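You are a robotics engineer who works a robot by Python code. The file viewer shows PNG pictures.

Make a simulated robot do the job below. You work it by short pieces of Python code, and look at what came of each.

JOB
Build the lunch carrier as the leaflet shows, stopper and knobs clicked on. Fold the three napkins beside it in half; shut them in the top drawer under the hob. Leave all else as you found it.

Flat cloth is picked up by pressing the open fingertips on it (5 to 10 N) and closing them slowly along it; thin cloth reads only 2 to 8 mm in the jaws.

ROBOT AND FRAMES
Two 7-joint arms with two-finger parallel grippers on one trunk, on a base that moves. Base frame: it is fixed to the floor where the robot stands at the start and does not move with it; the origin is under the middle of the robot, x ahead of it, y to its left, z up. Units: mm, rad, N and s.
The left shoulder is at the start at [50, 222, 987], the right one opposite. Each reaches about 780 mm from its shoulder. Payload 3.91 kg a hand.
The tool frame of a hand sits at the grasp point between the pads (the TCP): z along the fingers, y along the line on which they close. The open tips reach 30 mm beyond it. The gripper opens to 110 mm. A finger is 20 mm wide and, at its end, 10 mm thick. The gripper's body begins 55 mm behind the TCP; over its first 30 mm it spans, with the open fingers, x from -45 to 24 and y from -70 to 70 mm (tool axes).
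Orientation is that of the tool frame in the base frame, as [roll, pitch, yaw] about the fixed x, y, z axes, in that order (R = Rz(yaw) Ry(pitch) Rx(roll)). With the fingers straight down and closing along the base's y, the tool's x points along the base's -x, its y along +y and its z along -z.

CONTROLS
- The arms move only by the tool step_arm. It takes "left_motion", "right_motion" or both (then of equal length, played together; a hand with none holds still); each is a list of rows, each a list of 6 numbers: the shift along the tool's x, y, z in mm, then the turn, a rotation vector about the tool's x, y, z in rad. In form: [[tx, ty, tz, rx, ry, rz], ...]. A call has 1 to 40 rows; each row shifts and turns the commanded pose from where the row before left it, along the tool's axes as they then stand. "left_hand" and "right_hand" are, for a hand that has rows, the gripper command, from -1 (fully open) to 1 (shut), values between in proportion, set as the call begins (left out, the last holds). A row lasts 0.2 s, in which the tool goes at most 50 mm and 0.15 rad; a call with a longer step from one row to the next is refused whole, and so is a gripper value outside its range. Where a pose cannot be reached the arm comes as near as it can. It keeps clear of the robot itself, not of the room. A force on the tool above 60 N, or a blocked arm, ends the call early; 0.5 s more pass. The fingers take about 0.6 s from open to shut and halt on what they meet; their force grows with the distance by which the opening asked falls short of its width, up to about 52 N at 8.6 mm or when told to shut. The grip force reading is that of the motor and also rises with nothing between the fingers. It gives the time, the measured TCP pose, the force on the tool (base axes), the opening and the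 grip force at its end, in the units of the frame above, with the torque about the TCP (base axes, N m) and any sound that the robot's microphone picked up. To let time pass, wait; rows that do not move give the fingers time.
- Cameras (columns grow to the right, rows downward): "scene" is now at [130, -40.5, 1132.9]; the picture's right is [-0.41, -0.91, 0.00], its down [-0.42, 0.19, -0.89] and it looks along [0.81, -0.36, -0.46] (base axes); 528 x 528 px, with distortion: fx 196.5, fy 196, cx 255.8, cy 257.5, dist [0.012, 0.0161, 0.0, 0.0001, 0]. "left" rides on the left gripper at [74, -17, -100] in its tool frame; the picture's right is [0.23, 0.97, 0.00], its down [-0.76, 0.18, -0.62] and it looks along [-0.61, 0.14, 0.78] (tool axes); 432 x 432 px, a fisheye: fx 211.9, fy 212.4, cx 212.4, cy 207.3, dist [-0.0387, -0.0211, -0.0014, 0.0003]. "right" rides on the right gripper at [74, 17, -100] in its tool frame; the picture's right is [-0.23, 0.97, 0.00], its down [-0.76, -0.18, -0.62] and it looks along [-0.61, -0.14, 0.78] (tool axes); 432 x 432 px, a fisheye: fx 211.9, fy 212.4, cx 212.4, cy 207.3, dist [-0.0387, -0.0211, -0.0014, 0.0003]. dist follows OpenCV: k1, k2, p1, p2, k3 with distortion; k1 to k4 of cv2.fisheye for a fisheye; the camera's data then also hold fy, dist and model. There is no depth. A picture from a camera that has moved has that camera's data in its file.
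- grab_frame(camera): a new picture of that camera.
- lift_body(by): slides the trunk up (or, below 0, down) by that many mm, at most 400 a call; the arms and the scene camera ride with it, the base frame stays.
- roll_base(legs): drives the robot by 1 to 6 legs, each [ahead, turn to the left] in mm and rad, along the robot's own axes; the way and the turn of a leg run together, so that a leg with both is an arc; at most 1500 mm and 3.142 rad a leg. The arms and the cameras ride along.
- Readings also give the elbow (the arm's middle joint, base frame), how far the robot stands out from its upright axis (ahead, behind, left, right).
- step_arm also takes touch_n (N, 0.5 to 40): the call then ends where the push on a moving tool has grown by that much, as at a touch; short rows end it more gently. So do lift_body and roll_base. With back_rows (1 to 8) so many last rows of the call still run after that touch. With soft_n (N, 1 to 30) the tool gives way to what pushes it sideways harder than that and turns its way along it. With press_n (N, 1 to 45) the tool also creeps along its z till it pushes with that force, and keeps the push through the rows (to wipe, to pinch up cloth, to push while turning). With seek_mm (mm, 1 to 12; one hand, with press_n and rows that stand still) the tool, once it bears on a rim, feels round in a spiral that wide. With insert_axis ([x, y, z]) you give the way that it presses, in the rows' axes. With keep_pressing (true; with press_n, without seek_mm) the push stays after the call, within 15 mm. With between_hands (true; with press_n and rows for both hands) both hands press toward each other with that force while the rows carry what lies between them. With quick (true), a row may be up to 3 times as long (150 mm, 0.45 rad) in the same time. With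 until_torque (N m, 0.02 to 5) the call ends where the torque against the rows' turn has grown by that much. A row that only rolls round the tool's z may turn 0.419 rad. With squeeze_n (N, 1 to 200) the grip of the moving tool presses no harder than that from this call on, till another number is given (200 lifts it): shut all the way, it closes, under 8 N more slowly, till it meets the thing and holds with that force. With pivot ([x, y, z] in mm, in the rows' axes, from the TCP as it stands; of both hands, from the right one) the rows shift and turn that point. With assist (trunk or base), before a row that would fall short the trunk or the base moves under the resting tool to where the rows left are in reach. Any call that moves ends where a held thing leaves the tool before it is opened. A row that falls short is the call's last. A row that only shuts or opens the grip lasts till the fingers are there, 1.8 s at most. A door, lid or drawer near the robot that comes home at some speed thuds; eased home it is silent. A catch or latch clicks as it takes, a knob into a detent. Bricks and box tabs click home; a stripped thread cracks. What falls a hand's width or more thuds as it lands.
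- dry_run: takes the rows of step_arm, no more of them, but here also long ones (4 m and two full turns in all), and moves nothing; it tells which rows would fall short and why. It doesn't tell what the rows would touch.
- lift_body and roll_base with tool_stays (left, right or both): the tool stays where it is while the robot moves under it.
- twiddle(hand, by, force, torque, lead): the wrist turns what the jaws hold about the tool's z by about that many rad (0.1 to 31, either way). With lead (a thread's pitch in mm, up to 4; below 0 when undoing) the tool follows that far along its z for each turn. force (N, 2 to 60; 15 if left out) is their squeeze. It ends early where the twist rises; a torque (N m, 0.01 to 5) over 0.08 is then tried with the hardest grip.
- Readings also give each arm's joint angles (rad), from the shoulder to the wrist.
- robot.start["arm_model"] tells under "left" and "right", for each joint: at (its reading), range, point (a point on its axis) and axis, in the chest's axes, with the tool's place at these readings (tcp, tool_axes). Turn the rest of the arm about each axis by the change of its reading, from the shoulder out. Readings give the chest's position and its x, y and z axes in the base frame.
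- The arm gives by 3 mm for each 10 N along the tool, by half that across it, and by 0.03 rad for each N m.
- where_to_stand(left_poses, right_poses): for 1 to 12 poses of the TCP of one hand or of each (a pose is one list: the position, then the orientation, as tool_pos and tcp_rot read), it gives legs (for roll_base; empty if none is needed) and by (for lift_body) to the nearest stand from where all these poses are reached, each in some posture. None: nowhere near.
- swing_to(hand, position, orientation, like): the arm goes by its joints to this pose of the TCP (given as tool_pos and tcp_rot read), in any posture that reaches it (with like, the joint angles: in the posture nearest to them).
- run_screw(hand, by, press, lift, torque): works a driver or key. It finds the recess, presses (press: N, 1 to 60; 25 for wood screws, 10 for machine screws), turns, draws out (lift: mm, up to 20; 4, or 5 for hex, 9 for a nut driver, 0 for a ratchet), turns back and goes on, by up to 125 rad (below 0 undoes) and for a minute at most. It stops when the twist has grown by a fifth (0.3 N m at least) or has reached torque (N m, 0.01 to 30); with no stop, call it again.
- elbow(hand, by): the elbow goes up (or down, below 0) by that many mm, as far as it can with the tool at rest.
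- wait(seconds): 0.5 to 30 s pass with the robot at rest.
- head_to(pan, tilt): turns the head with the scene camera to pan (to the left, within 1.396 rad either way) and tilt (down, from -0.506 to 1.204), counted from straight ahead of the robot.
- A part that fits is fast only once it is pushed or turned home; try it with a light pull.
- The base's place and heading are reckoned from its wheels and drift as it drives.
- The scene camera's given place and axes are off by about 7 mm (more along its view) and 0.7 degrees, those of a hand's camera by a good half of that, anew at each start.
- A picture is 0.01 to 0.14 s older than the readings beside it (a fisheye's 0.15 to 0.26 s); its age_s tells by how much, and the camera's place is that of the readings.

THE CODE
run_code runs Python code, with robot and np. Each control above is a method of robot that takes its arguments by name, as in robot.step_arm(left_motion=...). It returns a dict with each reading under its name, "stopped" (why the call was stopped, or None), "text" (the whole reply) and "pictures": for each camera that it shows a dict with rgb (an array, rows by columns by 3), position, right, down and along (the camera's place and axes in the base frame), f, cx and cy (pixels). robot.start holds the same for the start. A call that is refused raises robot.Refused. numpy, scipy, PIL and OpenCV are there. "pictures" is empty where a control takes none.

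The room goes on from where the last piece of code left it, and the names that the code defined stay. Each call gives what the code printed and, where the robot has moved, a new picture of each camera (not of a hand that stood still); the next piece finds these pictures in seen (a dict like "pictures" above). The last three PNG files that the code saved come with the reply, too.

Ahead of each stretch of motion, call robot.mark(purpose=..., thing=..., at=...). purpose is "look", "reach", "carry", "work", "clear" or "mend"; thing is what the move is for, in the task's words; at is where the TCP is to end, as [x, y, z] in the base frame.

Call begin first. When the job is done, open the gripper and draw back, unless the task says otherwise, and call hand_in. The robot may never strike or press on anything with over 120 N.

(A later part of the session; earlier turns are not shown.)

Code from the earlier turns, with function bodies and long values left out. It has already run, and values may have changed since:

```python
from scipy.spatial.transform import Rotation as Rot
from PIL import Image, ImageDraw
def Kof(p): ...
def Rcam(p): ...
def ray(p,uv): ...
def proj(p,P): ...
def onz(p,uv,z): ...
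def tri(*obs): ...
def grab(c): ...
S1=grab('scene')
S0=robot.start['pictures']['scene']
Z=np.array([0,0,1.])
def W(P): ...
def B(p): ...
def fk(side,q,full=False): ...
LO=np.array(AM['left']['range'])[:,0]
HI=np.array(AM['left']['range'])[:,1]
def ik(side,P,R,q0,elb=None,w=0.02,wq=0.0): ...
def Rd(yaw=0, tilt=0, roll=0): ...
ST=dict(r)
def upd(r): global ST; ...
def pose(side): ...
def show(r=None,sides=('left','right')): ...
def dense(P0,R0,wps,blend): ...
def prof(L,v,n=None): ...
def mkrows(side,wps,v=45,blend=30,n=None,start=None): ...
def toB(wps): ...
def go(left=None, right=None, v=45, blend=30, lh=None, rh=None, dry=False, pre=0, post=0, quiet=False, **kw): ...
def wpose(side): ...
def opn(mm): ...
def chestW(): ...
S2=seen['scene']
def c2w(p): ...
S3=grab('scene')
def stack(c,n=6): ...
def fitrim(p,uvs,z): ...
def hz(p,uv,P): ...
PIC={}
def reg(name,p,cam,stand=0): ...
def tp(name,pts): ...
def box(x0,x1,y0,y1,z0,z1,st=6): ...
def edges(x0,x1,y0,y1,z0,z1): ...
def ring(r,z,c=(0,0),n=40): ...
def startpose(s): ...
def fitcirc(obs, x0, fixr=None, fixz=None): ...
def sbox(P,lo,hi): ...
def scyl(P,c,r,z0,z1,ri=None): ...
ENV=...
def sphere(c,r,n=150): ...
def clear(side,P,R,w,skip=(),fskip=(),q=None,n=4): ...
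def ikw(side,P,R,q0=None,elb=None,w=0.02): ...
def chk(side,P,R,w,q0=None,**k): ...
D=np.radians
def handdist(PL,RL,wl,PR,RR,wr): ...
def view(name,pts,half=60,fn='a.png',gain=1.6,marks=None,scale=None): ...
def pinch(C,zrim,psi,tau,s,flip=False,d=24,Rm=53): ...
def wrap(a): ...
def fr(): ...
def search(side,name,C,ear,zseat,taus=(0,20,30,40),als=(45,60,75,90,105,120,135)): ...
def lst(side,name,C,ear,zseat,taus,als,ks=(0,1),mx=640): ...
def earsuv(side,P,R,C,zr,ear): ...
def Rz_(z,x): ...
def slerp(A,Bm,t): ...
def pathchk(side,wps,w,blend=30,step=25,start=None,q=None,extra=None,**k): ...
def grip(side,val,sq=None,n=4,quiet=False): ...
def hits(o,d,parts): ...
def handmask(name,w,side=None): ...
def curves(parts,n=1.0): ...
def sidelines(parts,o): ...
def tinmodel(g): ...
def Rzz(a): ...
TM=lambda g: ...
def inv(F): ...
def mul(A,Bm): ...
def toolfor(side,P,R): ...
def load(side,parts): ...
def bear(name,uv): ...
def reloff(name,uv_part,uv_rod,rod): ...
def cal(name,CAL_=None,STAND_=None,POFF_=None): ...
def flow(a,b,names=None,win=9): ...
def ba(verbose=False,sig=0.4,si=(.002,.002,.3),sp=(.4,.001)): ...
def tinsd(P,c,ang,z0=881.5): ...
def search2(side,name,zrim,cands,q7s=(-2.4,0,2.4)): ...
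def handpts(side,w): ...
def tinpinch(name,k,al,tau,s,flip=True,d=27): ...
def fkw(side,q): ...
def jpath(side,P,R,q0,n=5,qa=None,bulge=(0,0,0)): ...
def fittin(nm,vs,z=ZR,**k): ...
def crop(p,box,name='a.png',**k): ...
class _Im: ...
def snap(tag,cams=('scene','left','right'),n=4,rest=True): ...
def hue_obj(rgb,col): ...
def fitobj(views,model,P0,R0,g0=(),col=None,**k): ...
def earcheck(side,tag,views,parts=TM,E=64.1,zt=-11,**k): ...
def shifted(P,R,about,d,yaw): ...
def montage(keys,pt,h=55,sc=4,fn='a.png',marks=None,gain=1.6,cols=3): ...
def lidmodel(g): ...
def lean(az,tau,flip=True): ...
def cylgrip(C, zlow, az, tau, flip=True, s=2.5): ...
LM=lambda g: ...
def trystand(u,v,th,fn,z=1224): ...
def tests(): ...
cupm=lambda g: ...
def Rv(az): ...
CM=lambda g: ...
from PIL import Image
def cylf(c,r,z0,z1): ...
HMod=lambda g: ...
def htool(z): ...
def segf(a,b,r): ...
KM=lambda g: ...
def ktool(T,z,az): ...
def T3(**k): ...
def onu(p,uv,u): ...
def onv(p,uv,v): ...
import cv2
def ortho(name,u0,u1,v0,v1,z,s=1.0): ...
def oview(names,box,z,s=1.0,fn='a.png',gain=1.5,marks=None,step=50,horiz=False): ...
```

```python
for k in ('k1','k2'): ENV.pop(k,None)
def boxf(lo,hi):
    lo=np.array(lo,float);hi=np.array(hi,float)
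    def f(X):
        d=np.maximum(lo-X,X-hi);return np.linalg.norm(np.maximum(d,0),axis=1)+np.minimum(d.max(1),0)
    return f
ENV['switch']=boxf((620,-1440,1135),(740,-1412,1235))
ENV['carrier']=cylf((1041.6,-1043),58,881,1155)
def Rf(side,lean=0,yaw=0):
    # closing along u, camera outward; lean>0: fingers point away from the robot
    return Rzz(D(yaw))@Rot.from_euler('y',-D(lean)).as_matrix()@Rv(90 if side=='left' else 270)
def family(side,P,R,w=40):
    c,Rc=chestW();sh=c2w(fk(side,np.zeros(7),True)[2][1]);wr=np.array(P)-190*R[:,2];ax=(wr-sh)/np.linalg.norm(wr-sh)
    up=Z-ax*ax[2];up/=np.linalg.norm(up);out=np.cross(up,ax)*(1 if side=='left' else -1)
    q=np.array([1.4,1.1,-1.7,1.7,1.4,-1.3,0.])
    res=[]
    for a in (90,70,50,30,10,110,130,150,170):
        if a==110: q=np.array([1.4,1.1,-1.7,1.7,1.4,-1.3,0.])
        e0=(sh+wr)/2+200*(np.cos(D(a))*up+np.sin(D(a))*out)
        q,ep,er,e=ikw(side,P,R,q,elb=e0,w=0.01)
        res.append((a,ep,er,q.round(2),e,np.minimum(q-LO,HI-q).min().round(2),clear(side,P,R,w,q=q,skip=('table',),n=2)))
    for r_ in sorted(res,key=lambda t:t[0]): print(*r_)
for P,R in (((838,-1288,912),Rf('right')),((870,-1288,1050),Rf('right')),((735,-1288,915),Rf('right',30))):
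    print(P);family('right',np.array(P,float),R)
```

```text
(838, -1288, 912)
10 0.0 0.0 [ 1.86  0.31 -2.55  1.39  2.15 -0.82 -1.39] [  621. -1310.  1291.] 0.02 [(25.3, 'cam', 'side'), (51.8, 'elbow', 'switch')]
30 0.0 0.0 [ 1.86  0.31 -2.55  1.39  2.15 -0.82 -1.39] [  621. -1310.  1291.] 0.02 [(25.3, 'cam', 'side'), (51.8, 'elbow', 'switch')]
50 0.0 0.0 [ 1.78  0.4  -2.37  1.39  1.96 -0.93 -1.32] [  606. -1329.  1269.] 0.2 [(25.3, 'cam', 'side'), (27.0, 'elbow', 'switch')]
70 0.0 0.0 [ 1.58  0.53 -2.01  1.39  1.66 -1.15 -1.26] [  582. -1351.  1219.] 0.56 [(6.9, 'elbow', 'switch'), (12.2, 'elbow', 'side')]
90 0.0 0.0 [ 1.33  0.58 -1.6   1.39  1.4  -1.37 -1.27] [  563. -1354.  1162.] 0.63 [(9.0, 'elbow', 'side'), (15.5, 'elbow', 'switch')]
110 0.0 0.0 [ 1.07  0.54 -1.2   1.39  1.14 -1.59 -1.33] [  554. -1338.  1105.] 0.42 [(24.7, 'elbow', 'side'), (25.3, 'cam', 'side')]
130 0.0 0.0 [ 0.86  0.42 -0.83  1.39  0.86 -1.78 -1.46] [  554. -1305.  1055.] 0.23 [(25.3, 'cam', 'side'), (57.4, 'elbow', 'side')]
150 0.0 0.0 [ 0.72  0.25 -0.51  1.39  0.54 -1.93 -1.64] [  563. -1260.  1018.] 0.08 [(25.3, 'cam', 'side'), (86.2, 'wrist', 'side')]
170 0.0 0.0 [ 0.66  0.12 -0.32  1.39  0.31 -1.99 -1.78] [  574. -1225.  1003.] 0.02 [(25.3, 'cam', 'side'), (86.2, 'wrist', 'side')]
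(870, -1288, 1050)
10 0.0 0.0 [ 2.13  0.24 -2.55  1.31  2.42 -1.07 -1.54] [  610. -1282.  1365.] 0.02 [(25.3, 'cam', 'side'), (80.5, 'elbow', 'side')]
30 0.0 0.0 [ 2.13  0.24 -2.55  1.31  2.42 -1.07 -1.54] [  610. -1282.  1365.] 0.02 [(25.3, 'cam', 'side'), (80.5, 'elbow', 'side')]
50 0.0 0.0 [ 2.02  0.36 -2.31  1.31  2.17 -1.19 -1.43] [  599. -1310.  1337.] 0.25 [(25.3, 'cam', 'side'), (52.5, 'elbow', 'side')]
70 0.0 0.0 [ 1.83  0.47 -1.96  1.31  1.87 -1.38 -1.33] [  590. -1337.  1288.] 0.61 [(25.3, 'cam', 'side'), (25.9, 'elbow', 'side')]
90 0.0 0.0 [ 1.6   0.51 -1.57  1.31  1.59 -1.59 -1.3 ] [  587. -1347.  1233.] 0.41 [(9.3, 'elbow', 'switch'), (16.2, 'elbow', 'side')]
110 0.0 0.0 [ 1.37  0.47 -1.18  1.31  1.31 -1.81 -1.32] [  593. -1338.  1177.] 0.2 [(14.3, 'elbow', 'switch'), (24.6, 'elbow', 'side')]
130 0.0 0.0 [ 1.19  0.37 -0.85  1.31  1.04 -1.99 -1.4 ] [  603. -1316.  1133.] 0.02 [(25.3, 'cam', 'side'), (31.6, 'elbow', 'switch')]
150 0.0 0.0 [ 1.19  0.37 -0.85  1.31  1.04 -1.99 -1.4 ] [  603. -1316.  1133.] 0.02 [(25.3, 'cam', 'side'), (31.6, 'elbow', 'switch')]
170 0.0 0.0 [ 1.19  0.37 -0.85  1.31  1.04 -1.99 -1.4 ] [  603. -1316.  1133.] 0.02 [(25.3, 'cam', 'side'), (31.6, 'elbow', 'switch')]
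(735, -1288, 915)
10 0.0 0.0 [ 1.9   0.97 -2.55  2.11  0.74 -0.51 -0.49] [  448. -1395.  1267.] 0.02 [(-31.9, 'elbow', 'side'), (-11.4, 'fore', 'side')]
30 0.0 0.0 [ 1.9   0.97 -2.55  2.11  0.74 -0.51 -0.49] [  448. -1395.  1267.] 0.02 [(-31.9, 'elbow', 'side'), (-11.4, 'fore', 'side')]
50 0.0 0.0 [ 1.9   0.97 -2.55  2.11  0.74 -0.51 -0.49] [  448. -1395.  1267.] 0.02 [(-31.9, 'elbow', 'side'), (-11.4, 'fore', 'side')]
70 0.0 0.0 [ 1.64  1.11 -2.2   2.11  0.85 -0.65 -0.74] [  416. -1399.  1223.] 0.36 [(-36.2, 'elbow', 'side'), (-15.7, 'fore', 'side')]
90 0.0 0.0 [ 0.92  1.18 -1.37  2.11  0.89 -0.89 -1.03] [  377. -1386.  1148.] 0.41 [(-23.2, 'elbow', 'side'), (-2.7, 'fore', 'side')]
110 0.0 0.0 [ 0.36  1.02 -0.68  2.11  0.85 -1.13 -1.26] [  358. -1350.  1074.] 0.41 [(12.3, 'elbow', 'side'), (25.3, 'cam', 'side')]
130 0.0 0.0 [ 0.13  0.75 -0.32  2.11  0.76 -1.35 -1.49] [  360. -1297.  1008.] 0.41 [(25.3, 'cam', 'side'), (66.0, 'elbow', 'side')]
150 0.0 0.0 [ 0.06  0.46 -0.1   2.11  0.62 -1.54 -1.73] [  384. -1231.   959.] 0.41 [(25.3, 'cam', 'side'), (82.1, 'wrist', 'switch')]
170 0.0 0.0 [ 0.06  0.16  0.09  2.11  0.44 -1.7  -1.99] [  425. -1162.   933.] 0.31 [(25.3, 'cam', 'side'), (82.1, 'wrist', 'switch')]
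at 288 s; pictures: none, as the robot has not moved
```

```python
ZT=881.5
def tipw(side,u,v,h,lean=0,yaw=0,z0=None):
    R=Rf(side,lean,yaw);return np.array([u,v,(ZT if z0 is None else z0)+h])-30*R[:,2],R
LAY=[(-25,114,18),(0,98,21),(30,85,24),(65,56,27),(100,24,30),(120,7,30)]
def foldpath(side,um,v,ue,yaw=0):
    return [tipw(side,um+8,v,30,3,yaw),tipw(side,(um+ue-120+25)/2+125 if False else ue+145,v,114,18,yaw)],[tipw(side,ue+120-s,v,h,l,yaw) for s,h,l in LAY[1:]]
pl=(838,-1121);pr=(838,-1289)
al=[((870,-1020,1090),Rv(170)),tipw('left',838,-1116,60,0,10),tipw('left',*pl,14)]
ar=[((800,-1270,1030),Rd(D(35),D(22))),tipw('right',836,-1286,55,0,-8),tipw('right',*pr,14)]
for s,a,p in (('left',al,pl),('right',ar,pr)):
    q=pathchk(s,a,50,step=10,skip=('table',))
    f1,f2=foldpath(s,p[0],p[1],760)
    q=pathchk(s,[tipw(s,*p,0)]+f1,4,step=10,start=a[-1],q=q,skip=('table',),blend=10)
    q=pathchk(s,f2,4,step=10,start=f1[-1],q=q,fskip=('table',),blend=10)
go(left=al,right=ar,dry=True)
# distance between hands on the way
A=dense(*wpose('left'),al,30);Bq=dense(*wpose('right'),ar,30)
print([handdist(A[0][int(t*(len(A[0])-1))],Rot.from_quat(A[1][int(t*(len(A[0])-1))]).as_matrix(),50,Bq[0][int(t*(len(Bq[0])-1))],Rot.from_quat(Bq[1][int(t*(len(Bq[0])-1))]).as_matrix(),50) for t in np.linspace(0,1,11)])
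```

```text
left len 837 ikerr 0 qend [ 1.43  0.13 -1.76  1.46  1.45 -1.35  0.32] limit margin [1.07 0.53 0.81 0.66 1.   0.27 0.41] elb [ 906. -848. 1180.] 
    [((37.7, 0.76), ('elbow', 'leaflet')), ((39.1, 0.0), ('fing', 'carrier')), ((42.1, 0.56), ('elbow', 'shelf')), ((42.9, 0.19), ('body', 'carrier')), ((51.2, 0.08), ('fing', 'lid'))]
left len 144 ikerr 0 qend [ 1.67  0.15 -1.75  1.54  1.38 -1.51  0.36] limit margin [1.3  0.53 0.8  0.98 1.41 0.49 2.64] elb [ 910. -845. 1250.] 
    [((45.8, 0.35), ('elbow', 'leaflet')), ((55.7, 0.99), ('body', 'carrier')), ((58.0, 0.99), ('body', 'lid')), ((58.4, 0.99), ('body', 'orange')), ((59.7, 0.0), ('fore', 'leaflet'))]
left len 191 ikerr 0 qend [ 1.47 -0.24 -1.99  1.63  1.12 -1.6   0.94] limit margin [1.3  0.16 0.58 0.83 1.49 0.4  2.07] elb [ 842. -935. 1189.] 
    [((51.0, 0.99), ('body', 'table')), ((55.7, 0.0), ('body', 'carrier')), ((58.0, 0.0), ('body', 'lid')), ((58.4, 0.0), ('body', 'orange')), ((64.6, 0.0), ('elbow', 'leaflet'))]
right len 612 ikerr 0 qend [ 0.91  0.45 -0.86  1.41  0.91 -1.79 -1.43] limit margin [1.58 0.85 1.7  0.13 1.81 0.09 1.57] elb [  555. -1313.  1066.] 
    [((24.3, 1.0), ('cam', 'side')), ((43.2, 0.69), ('elbow', 'side')), ((45.3, 0.67), ('cam', 'switch')), ((47.6, 0.46), ('wrist', 'switch')), ((53.9, 0.51), ('fore', 'switch'))]
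right len 144 ikerr 0 qend [ 1.02  0.43 -0.76  1.48  0.91 -1.7  -1.41] limit margin [1.95 0.83 1.7  1.03 1.95 0.22 1.57] elb [  573. -1319.  1093.] 
    [((24.3, 0.0), ('cam', 'side')), ((43.7, 0.97), ('elbow', 'side')), ((49.2, 0.99), ('elbow', 'switch')), ((57.2, 0.99), ('fore', 'switch')), ((65.9, 0.49), ('fore', 'side'))]
right len 191 ikerr 0 qend [ 0.32  0.92 -0.59  2.08  0.83 -1.2  -1.33] limit margin [1.47 0.83 1.81 0.44 1.95 0.31 1.59] elb [  367. -1338.  1051.] 
    [((23.3, 0.63), ('elbow', 'side')), ((24.3, 0.0), ('cam', 'side')), ((43.8, 0.63), ('fore', 'side')), ((49.2, 0.0), ('elbow', 'switch')), ((50.1, 0.37), ('cam', 'switch'))]
dry 20 every row is in reach
[np.float64(223.1), np.float64(204.7), np.float64(186.7), np.float64(179.3), np.float64(168.7), np.float64(152.2), np.float64(125.1), np.float64(102.8), np.float64(91.7), np.float64(72.4), np.float64(61.1)]
at 288 s; pictures: scene
```

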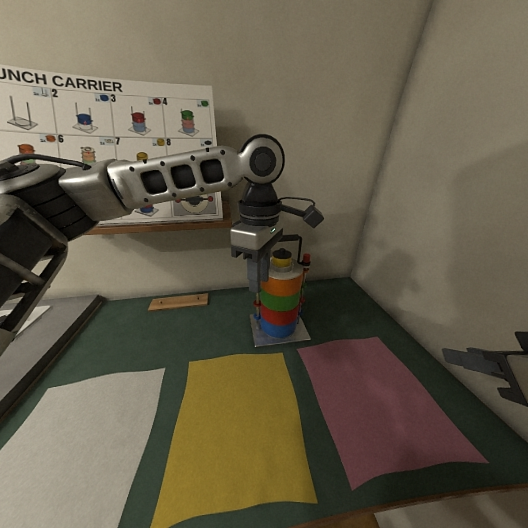

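```python
def simfold(pts,ue=760,q0=None):
    for s,p in zip(('left','right'),pts):
        q=np.array([1.4,.8,-1.6,1.5,1.4,-1.4,0.]) if (q0 is None or s=='left') else q0
        P,R=tipw(s,*p,0);q,ep,er,e=ikw(s,P,R,q);print(s,'pinch',ep,q.round(2),e)
        f1,f2=foldpath(s,p[0],p[1],ue)
        q=pathchk(s,f1+f2,4,step=15,start=(P,R),q=q,skip=('table',),blend=10)
PINK=((838,-1121),(838,-1289));YEL=((841,-822),(832,-989));WHI=((839,-521),(838,-690))
for st,pts,q0 in (((418,-843,-.528),PINK,np.array([.91,.45,-.86,1.41,.91,-1.79,-1.43])),((418,-843,-.1),YEL,None),((418,-843,.45),WHI,None)):
    print('stand',st);trystand(*st,lambda:simfold(pts,q0=q0))
```

```text
stand (418, -843, -0.528)
left pinch 0.0 [ 1.33  0.   -1.62  1.01  1.4  -1.4  -0.02] [ 814. -838. 1153.]
left len 320 ikerr 0 qend [ 1.39 -0.17 -1.88  1.4   1.01 -1.58  0.64] limit margin [1.4  0.23 0.69 0.97 1.47 0.43 2.36] elb [ 783. -880. 1166.] 
    [((58.4, 0.38), ('body', 'carrier')), ((61.1, 0.38), ('body', 'orange')), ((61.8, 0.38), ('body', 'lid')), ((68.9, 0.33), ('body', 'green')), ((84.0, 0.19), ('body', 'red'))]
right pinch 0.0 [ 1.1   0.23 -0.9   0.82  0.87 -1.61 -1.69] [  553. -1240.  1102.]
right len 320 ikerr 0 qend [ 0.55  0.76 -0.66  1.76  0.88 -1.22 -1.49] limit margin [1.71 0.63 1.66 0.76 1.96 0.37 1.32] elb [  364. -1296.  1042.] 
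    [((24.3, 0.0), ('cam', 'side')), ((50.3, 0.61), ('cam', 'switch')), ((66.9, 0.98), ('elbow', 'side')), ((69.2, 0.7), ('wrist', 'switch')), ((79.8, 0.56), ('fore', 'switch'))]
stand (418, -843, -0.1)
left pinch 0.0 [ 1.34  0.43 -1.68  1.68  1.33 -1.39 -0.19] [ 770. -548. 1158.]
left len 318 ikerr 0 qend [ 1.3   0.36 -1.93  2.24  0.62 -1.65  0.52] limit margin [1.42 0.76 0.64 0.27 1.53 0.36 2.48] elb [ 770. -566. 1140.] 
    [((93.5, 0.38), ('body', 'leaflet')), ((94.6, 0.14), ('wrist', 'leaflet')), ((101.2, 0.09), ('fore', 'leaflet')), ((112.0, 0.38), ('cam', 'leaflet')), ((133.3, 1.0), ('elbow', 'leaflet'))]
right pinch 0.0 [ 1.35  0.54 -1.69  1.72  1.35 -1.37 -0.46] [  689. -1231.  1164.]
right len 323 ikerr 0 qend [ 1.24  0.71 -1.88  2.35  0.48 -1.44  0.14] limit margin [1.43 0.95 0.68 0.16 1.52 0.56 2.54] elb [  649. -1271.  1141.] 
    [((50.9, 0.37), ('body', 'carrier')), ((53.7, 0.42), ('body', 'lid')), ((53.8, 0.37), ('body', 'orange')), ((62.3, 0.33), ('body', 'green')), ((75.5, 0.93), ('elbow', 'switch'))]
stand (418, -843, 0.45)
left pinch 0.0 [ 1.36  0.38 -1.65  1.25  1.43 -1.36 -1.13] [ 576. -418. 1164.]
left len 319 ikerr 0 qend [ 1.22  0.91 -1.68  2.07  0.75 -0.99 -0.63] limit margin [1.46 0.78 0.88 0.45 1.43 0.64 1.87] elb [ 437. -340. 1153.] 
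    [((63.1, 1.0), ('body', 'counter')), ((68.2, 1.0), ('cam', 'counter')), ((71.0, 0.0), ('fing', 'counter')), ((94.1, 0.38), ('body', 'leaflet')), ((95.2, 0.14), ('wrist', 'leaflet'))]
right pinch 0.0 [ 1.33  0.34 -1.65  1.53  1.35 -1.4   0.1 ] [ 846. -974. 1154.]
right len 320 ikerr 0 qend [ 1.35  0.1  -1.89  1.9   0.87 -1.7   0.77] limit margin [1.4  0.51 0.68 0.61 1.52 0.31 2.23] elb [ 826. -906. 1154.] 
    [((80.3, 0.14), ('elbow', 'carrier')), ((81.7, 0.14), ('elbow', 'leaflet')), ((94.7, 0.05), ('elbow', 'lid')), ((94.8, 0.38), ('body', 'leaflet')), ((96.1, 0.0), ('elbow', 'orange'))]
at 288 s; pictures: none, as the robot has not moved
```

```python
robot.mark(purpose='reach',thing='pink napkin',at=list(B([838,-1121,912])))
r=upd(robot.roll_base(legs=[[-80,0]]));show(r)
r=upd(robot.head_to(pan=-0.15,tilt=0.85))
snap('72')
oview(['S72','R72','L72'],(660,1020,-1440,-700),883,1.1)
```

```text
t 289.7 stopped: None | base [44.2, -941.0, -0.938] chest [46.2, -941.7, 1225.1] out [480.0, 290.0, 460.0, 430.0]
  left W [ 861.8 -926.3 1166.6] z [ 0.002  0.004 -1.   ] y [-0.817  0.576  0.   ] F [ 2.3 -1.1 -0.1] T [ 0.06  0.3  -0.11] w 28.4 g 0.1 elb [ 861. -643. 1304.] q [1.901, 0.693, -1.56, 1.772, 1.866, -1.737, 2.59]
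  right W [  691.2 -1223.3  1094.6] z [ 0.71  -0.069 -0.701] y [ 0.089  0.996 -0.007] F [ 0.1 -2.6 -0.6] T [-0.02 -0.05  0.23] w 28.4 g 0.1 elb [  390. -1248.   996.] q [0.431, 0.504, -0.124, 2.384, 0.738, -1.784, 0.227]
at 292 s; pictures: scene, right, left, a.png
```

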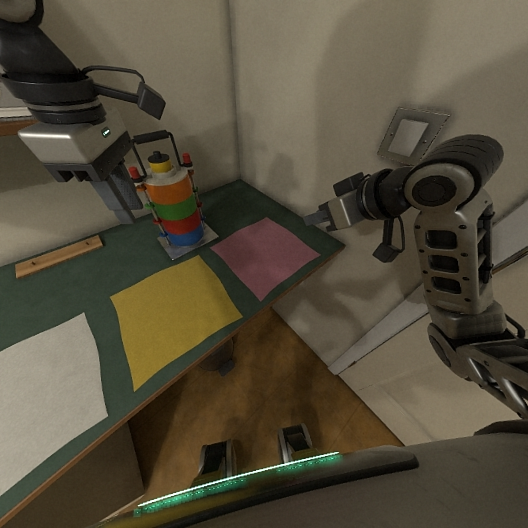

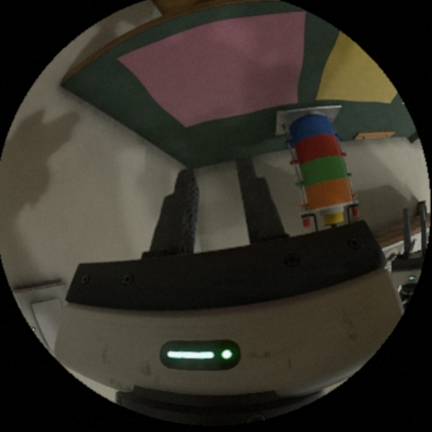

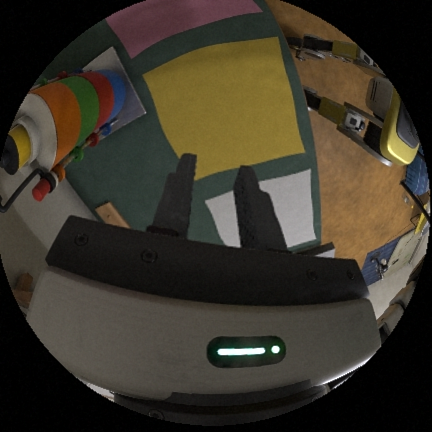

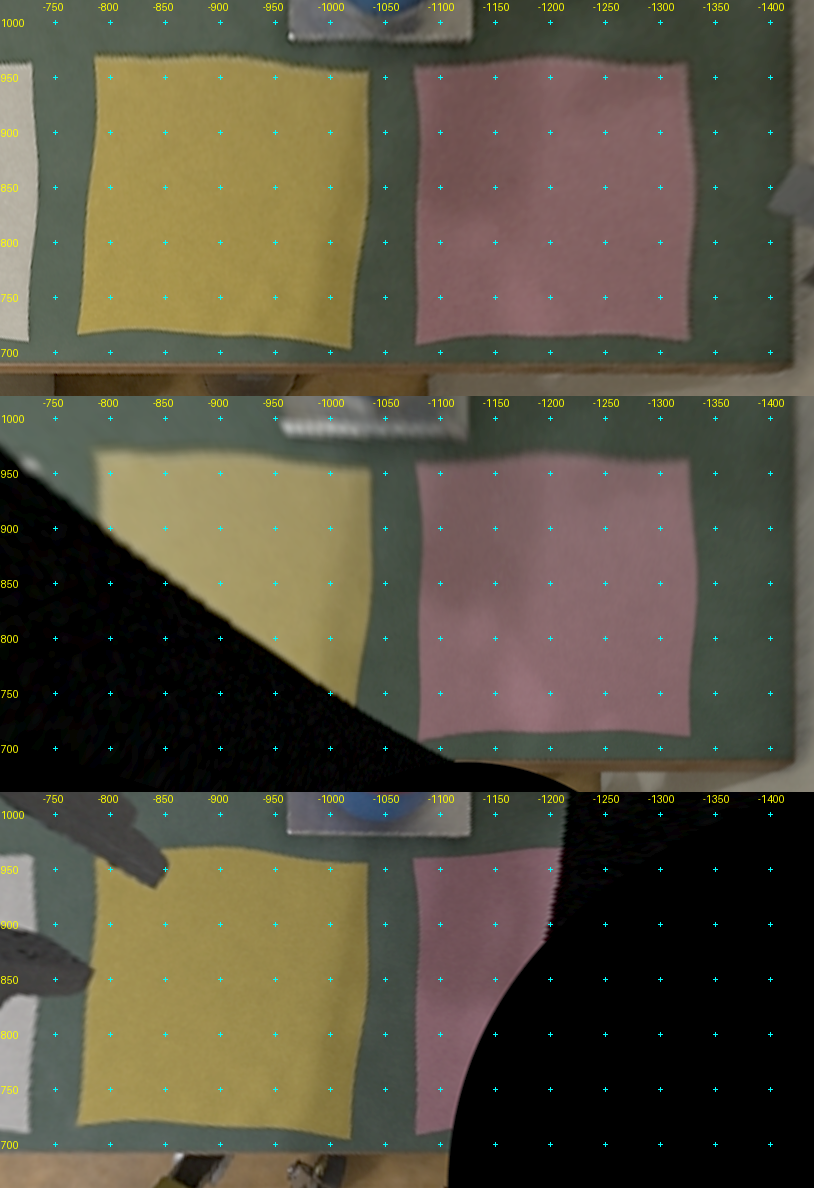

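```python
pl=(837.5,-1118);pr=(838.5,-1284)
al=[((840,-1010,1080),Rv(170)),tipw('left',837.5,-1113,60,0,10),tipw('left',*pl,14)]
ar=[((770,-1250,1030),Rd(D(35),D(22))),tipw('right',834,-1280,55,0,-8),tipw('right',*pr,14)]
for s,a in (('left',al),('right',ar)): pathchk(s,a,50,step=15,skip=('table',))
t=go(left=al,right=ar,dry=True)
if 'every row' in t:
    go(left=al,right=ar,v=45,lh=opn(50),rh=opn(50))
    snap('73')
    oview(['S73','R73','L73'],(660,1020,-1440,-1000),883,1.0,horiz=True,marks=[wpose('left')[0],wpose('right')[0]])
```

```text
left len 836 ikerr 0 qend [ 1.42  0.03 -1.72  1.07  1.51 -1.36  0.02] limit margin [1.07 0.43 0.84 0.74 1.   0.27 0.41] elb [ 823. -836. 1176.] 
    [((77.2, 0.75), ('body', 'carrier')), ((79.5, 0.75), ('body', 'lid')), ((80.0, 0.75), ('body', 'orange')), ((81.0, 0.77), ('body', 'green')), ((91.6, 0.97), ('body', 'red'))]
right len 612 ikerr 0 qend [ 1.1   0.24 -0.89  0.87  0.87 -1.66 -1.66] limit margin [1.58 0.64 1.67 0.13 1.85 0.15 1.35] elb [  553. -1244.  1104.] 
    [((29.3, 1.0), ('cam', 'side')), ((53.2, 0.74), ('cam', 'switch')), ((64.9, 0.54), ('wrist', 'switch')), ((74.0, 0.56), ('fore', 'switch')), ((78.2, 0.42), ('body', 'switch'))]
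dry 20 every row is in reach
t 296.1 stopped: None | base [44.0, -940.6, -0.938] chest [46.3, -941.8, 1225.3] out [640.0, 290.0, 290.0, 350.0]
  left W [  838.2 -1117.6   924.7] z [ 0.004 -0.003 -1.   ] y [1.    0.002 0.004] F [ 1.6 -0.3  2.5] T [ 0.1   0.27 -0.05] w 50.5 g 0.0 elb [ 823. -834. 1172.] q [1.401, 0.035, -1.696, 1.077, 1.478, -1.372, 0.024]
  right W [  839.1 -1283.9   925.2] z [-0.004  0.    -1.   ] y [-1.     0.001  0.004] F [ 0.2 -2.  -0.8] T [ 0.33 -0.01  0.16] w 50.5 g 0.0 elb [  553. -1248.  1111.] q [1.133, 0.251, -0.97, 0.86, 0.941, -1.628, -1.637]
  >> left joints allow a turn about the tool's z of: [2.967, -2.967]
  >> right joints allow a turn about the tool's z of: [5.061, -1.396]
at 297 s; pictures: scene, right, left, a.png
```

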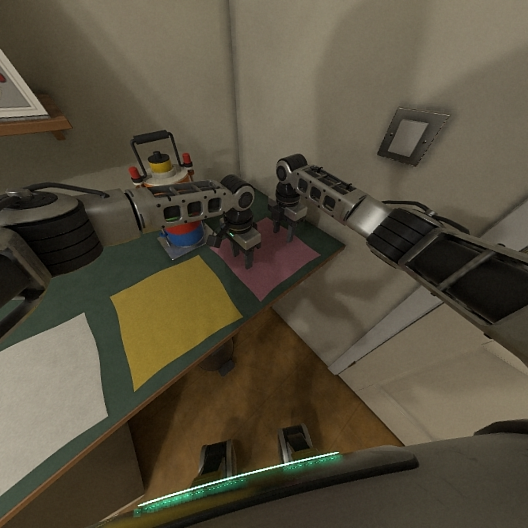

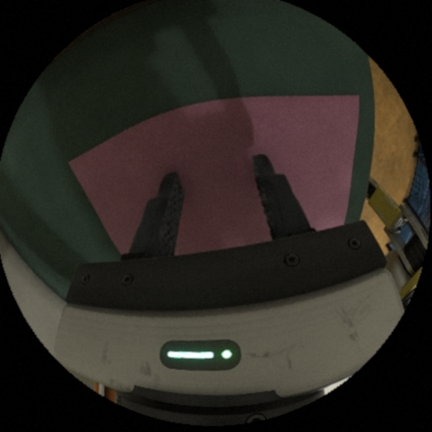

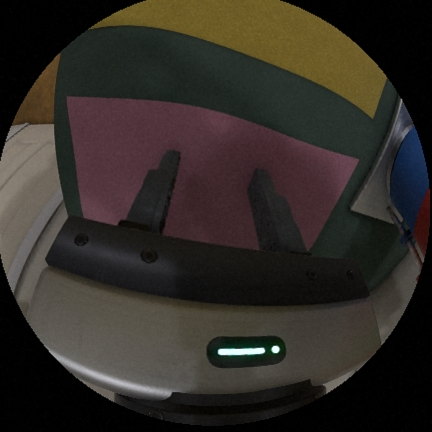

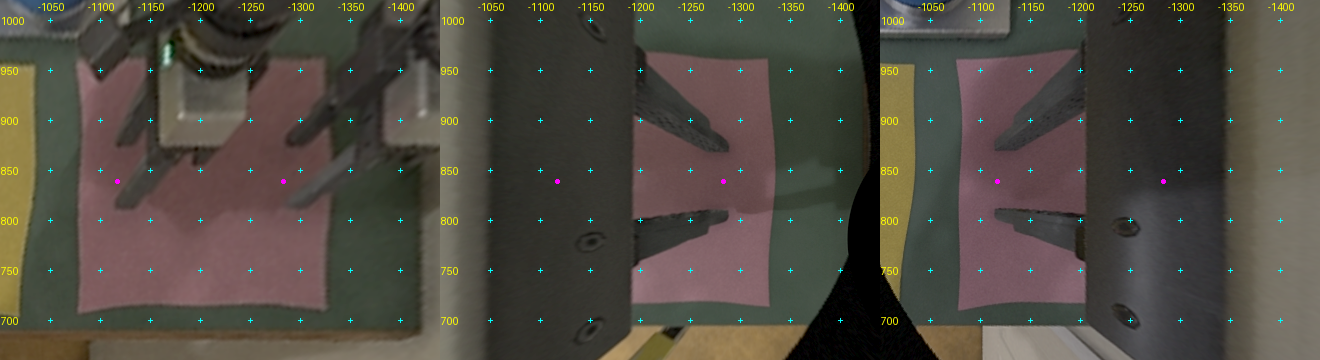

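```python
def both(rows,**k):
    r=upd(robot.step_arm(left_motion=rows,right_motion=rows,**k));show(r);return r
Z6=[[0.]*6]
robot.mark(purpose='work',thing='pink napkin (fold)',at=list(B([838,-1118,912])))
go(left=[tipw('left',837,-1118,3)],right=[tipw('right',838,-1284,3)],v=8,quiet=True)
r=both(Z6*5,press_n=8)
```

```text
t 298.6 stopped: None | base [44.0, -940.6, -0.938] chest [45.7, -940.6, 1225.4] out [640.0, 290.0, 290.0, 350.0]
  left W [  836.  -1117.6   911. ] z [ 0. -0. -1.] y [ 1.    -0.005  0.   ] F [1.7 2.7 8.1] T [-0.13  0.45 -0.11] w 50.5 g 0.1 elb [ 820. -837. 1164.] q [1.372, 0.021, -1.702, 1.047, 1.464, -1.356, 0.005]
  right W [  837.9 -1283.8   910.9] z [ 0.002 -0.007 -1.   ] y [-1.    -0.004 -0.002] F [-0.4 -3.3  6.7] T [0.27 0.11 0.13] w 50.5 g 0.1 elb [  552. -1245.  1106.] q [1.11, 0.246, -0.976, 0.845, 0.927, -1.592, -1.651]
  >> left joints allow a turn about the tool's z of: [2.967, -2.967]
  >> right joints allow a turn about the tool's z of: [5.061, -1.396]
at 299 s; pictures: scene, right, left
```

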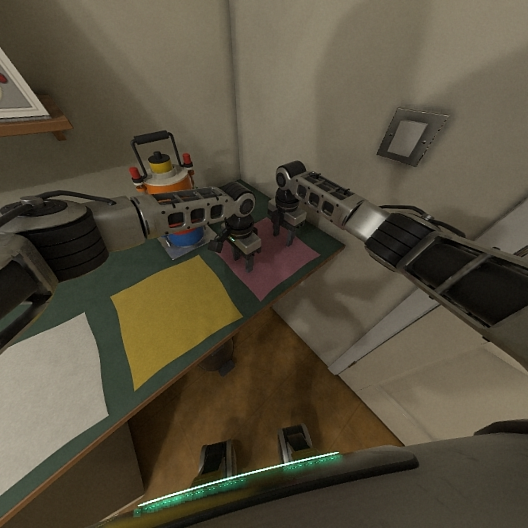

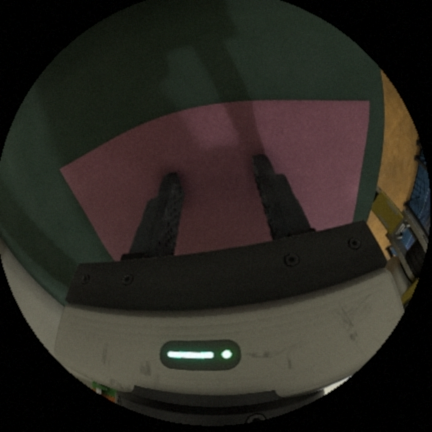

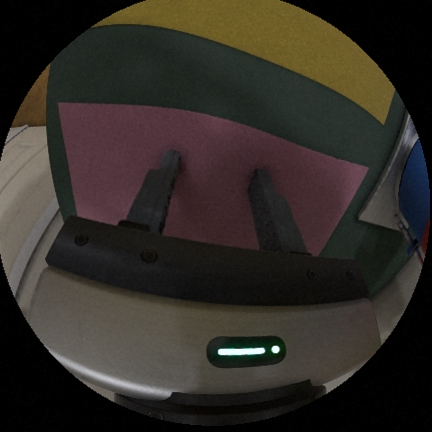

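```python
r=both(Z6*10,press_n=8,left_hand=1,right_hand=1,squeeze_n=7.5)
snap('74');show()
for n,k in zip('abc','SLR'):
    if k=='S': view('S74',np.array([[838,-1200,890]]),60,'a.png')
    else: crop(PIC[k+'74'],(40,60,400,260),n+'.png',gain=1.8)
```

```text
t 304.2 stopped: None | base [44.0, -940.7, -0.938] chest [45.8, -940.6, 1225.3] out [640.0, 290.0, 290.0, 350.0]
  left W [  836.7 -1118.2   911.1] z [ 0.004 -0.003 -1.   ] y [ 1.    -0.002  0.004] F [3.1 0.7 8. ] T [-0.01  0.3   0.01] w 2.0 g 19.4 elb [ 820. -837. 1163.] q [1.37, 0.021, -1.698, 1.045, 1.457, -1.354, 0.007]
  right W [  838.2 -1283.9   910.8] z [ 0.007  0.    -1.   ] y [-1.    -0.002 -0.007] F [-0.8 -1.5  8.3] T [ 0.31 -0.06  0.06] w 2.0 g 6.9 elb [  551. -1247.  1105.] q [1.108, 0.25, -0.97, 0.846, 0.93, -1.588, -1.653]
  >> left joints allow a turn about the tool's z of: [2.967, -2.967]
  >> right joints allow a turn about the tool's z of: [5.061, -1.396]
t 304.7 stopped: None | base [44.0, -940.7, -0.938] chest [45.8, -940.6, 1225.3] out [640.0, 290.0, 290.0, 350.0]
  left W [  836.7 -1118.2   911.1] z [ 0.004 -0.003 -1.   ] y [ 1.    -0.002  0.004] F [3.1 0.6 8.2] T [0.   0.34 0.01] w 2.0 g 20.0 elb [ 820. -837. 1163.] q [1.37, 0.021, -1.698, 1.045, 1.457, -1.354, 0.007]
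  right W [  838.2 -1283.9   910.8] z [ 0.007  0.    -1.   ] y [-1.    -0.002 -0.007] F [-0.7 -1.5  8.3] T [ 0.32 -0.03  0.06] w 2.0 g 7.1 elb [  551. -1247.  1105.] q [1.108, 0.25, -0.97, 0.846, 0.93, -1.588, -1.653]
at 305 s; pictures: scene, right, left, a.png, b.png, c.png
```

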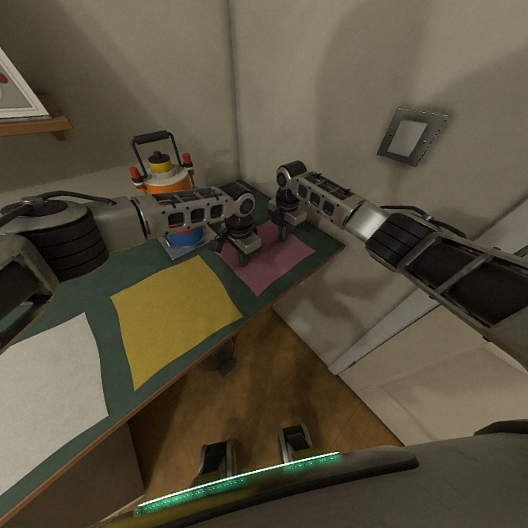

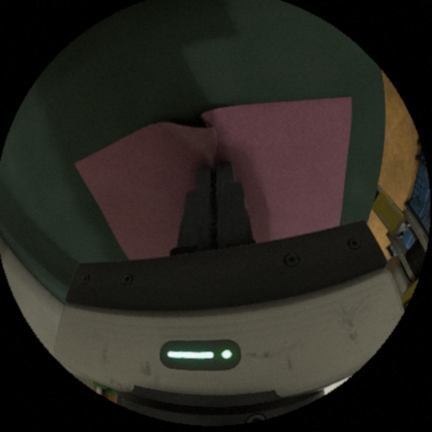

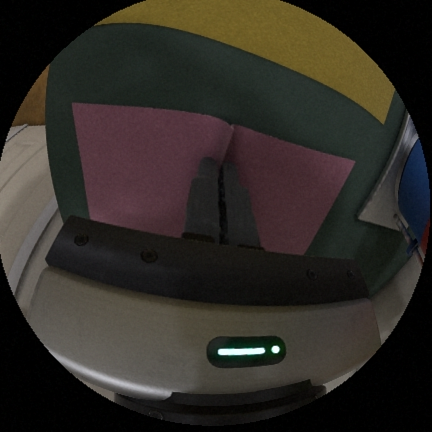

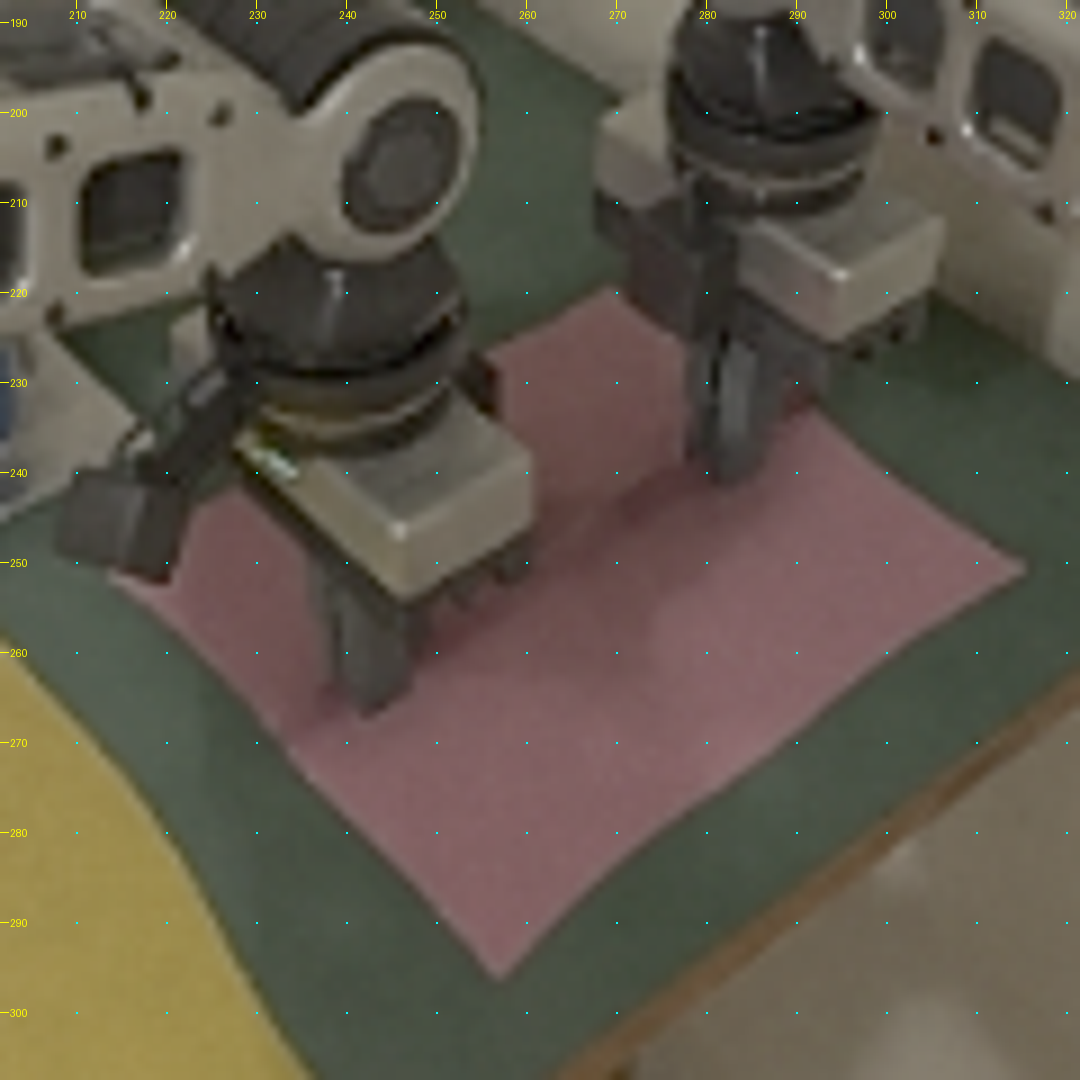

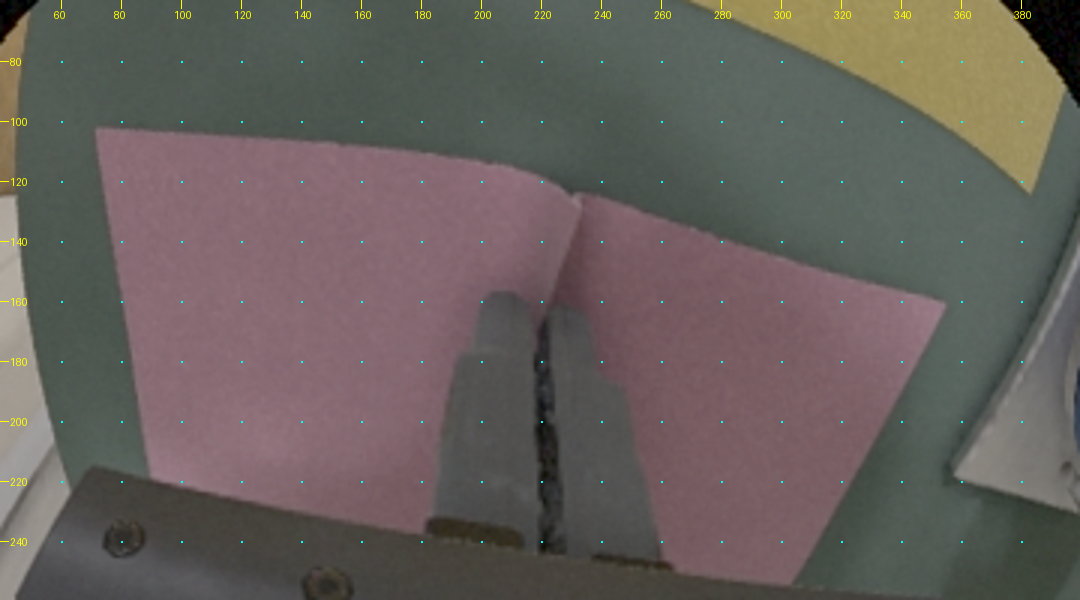

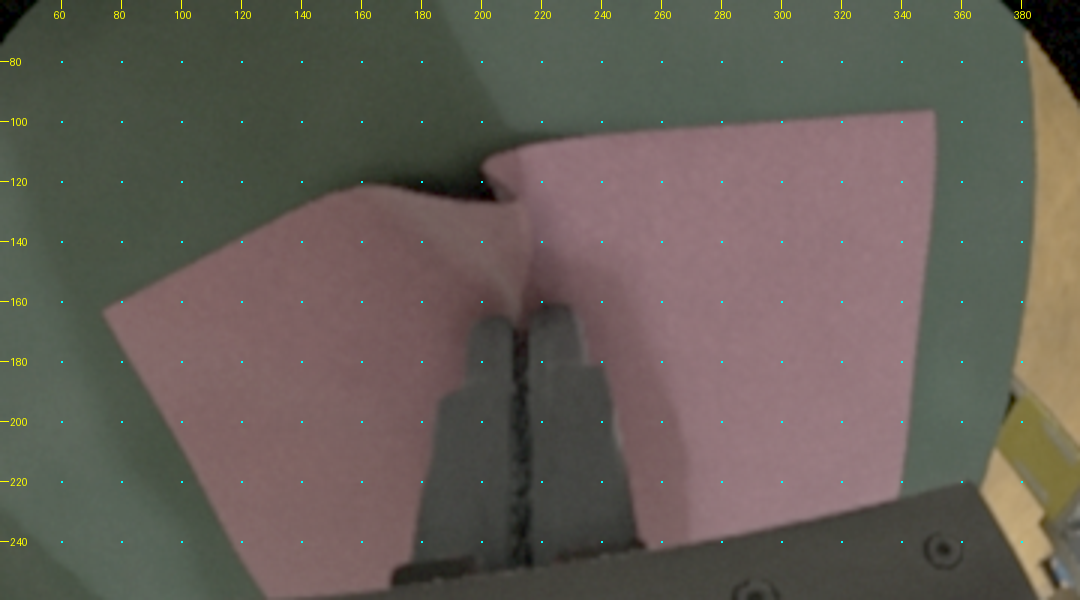

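```python
oview(['S74','R74','L74'],(680,1000,-1380,-1040),882,1.15,horiz=True,marks=[wpose('left')[0],wpose('right')[0]])
print(onz(cal('L74'),np.array([(71.5,102),(354.5,160.5)]),881.5),onz(cal('R74'),np.array([(74,163.5),(351,96)]),881.5))
```

```text
[[  725.079 -1079.491   881.5  ]
 [  942.702 -1076.634   881.5  ]] [[  943.569 -1325.286   881.5  ]
 [  732.731 -1331.192   881.5  ]]
at 305 s; pictures: a.png
```

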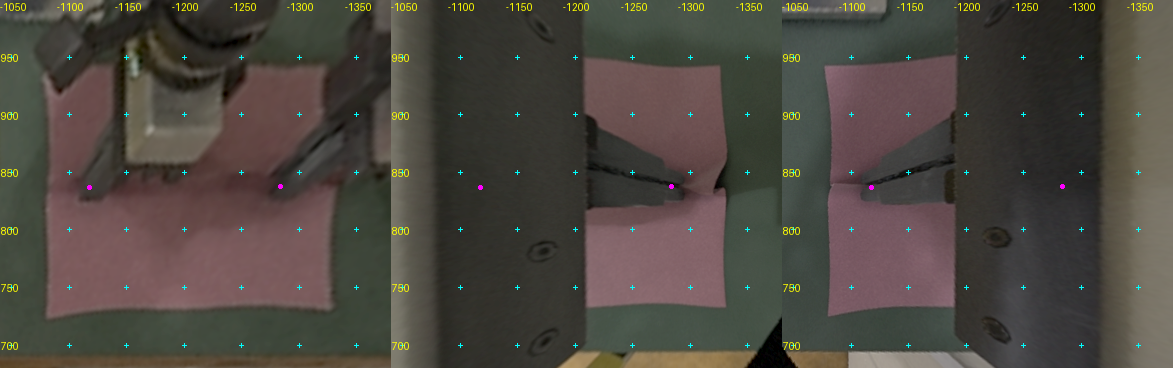

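```python
def lifts(side,u,v,yaw=0): return [tipw(side,u+4,v,30,2,yaw),tipw(side,u+25,v,80,9,yaw),tipw(side,u+67,v,127,16,yaw)]
L_=lifts('left',837,-1118);R_=lifts('right',838,-1284)
go(left=L_,right=R_,v=22,blend=15,squeeze_n=25,lh=1,rh=1)
snap('75')
view('S75',np.array([[880,-1200,950]]),60,'a.png')
for n,k in zip('bc','LR'): crop(PIC[k+'75'],(60,20,380,260),n+'.png',gain=1.8)
```

```text
t 306.8 stopped: None | base [44.0, -940.6, -0.938] chest [46.5, -941.8, 1225.1] out [680.0, 290.0, 290.0, 350.0]
  left W [  896.8 -1117.8  1033.7] z [ 0.276  0.002 -0.961] y [ 0.961 -0.004  0.276] F [0.8 0.8 0.6] T [-0.32  0.07 -0.22] w 2.0 g 27.1 elb [ 830. -831. 1240.] q [1.63, 0.056, -1.703, 1.127, 1.4, -1.492, 0.042]
  right W [  896.6 -1283.8  1032.9] z [ 0.272 -0.003 -0.962] y [-0.962 -0.005 -0.272] F [ 1.  -1.4  1.1] T [-0.02  0.18  0.06] w 2.0 g 25.1 elb [  566. -1254.  1150.] q [1.265, 0.246, -0.873, 0.925, 0.951, -1.567, -1.62]
  >> left joints allow a turn about the tool's z of: [2.967, -2.967]
  >> right joints allow a turn about the tool's z of: [5.236, -1.396]
at 308 s; pictures: scene, right, left, a.png, b.png, c.png
```

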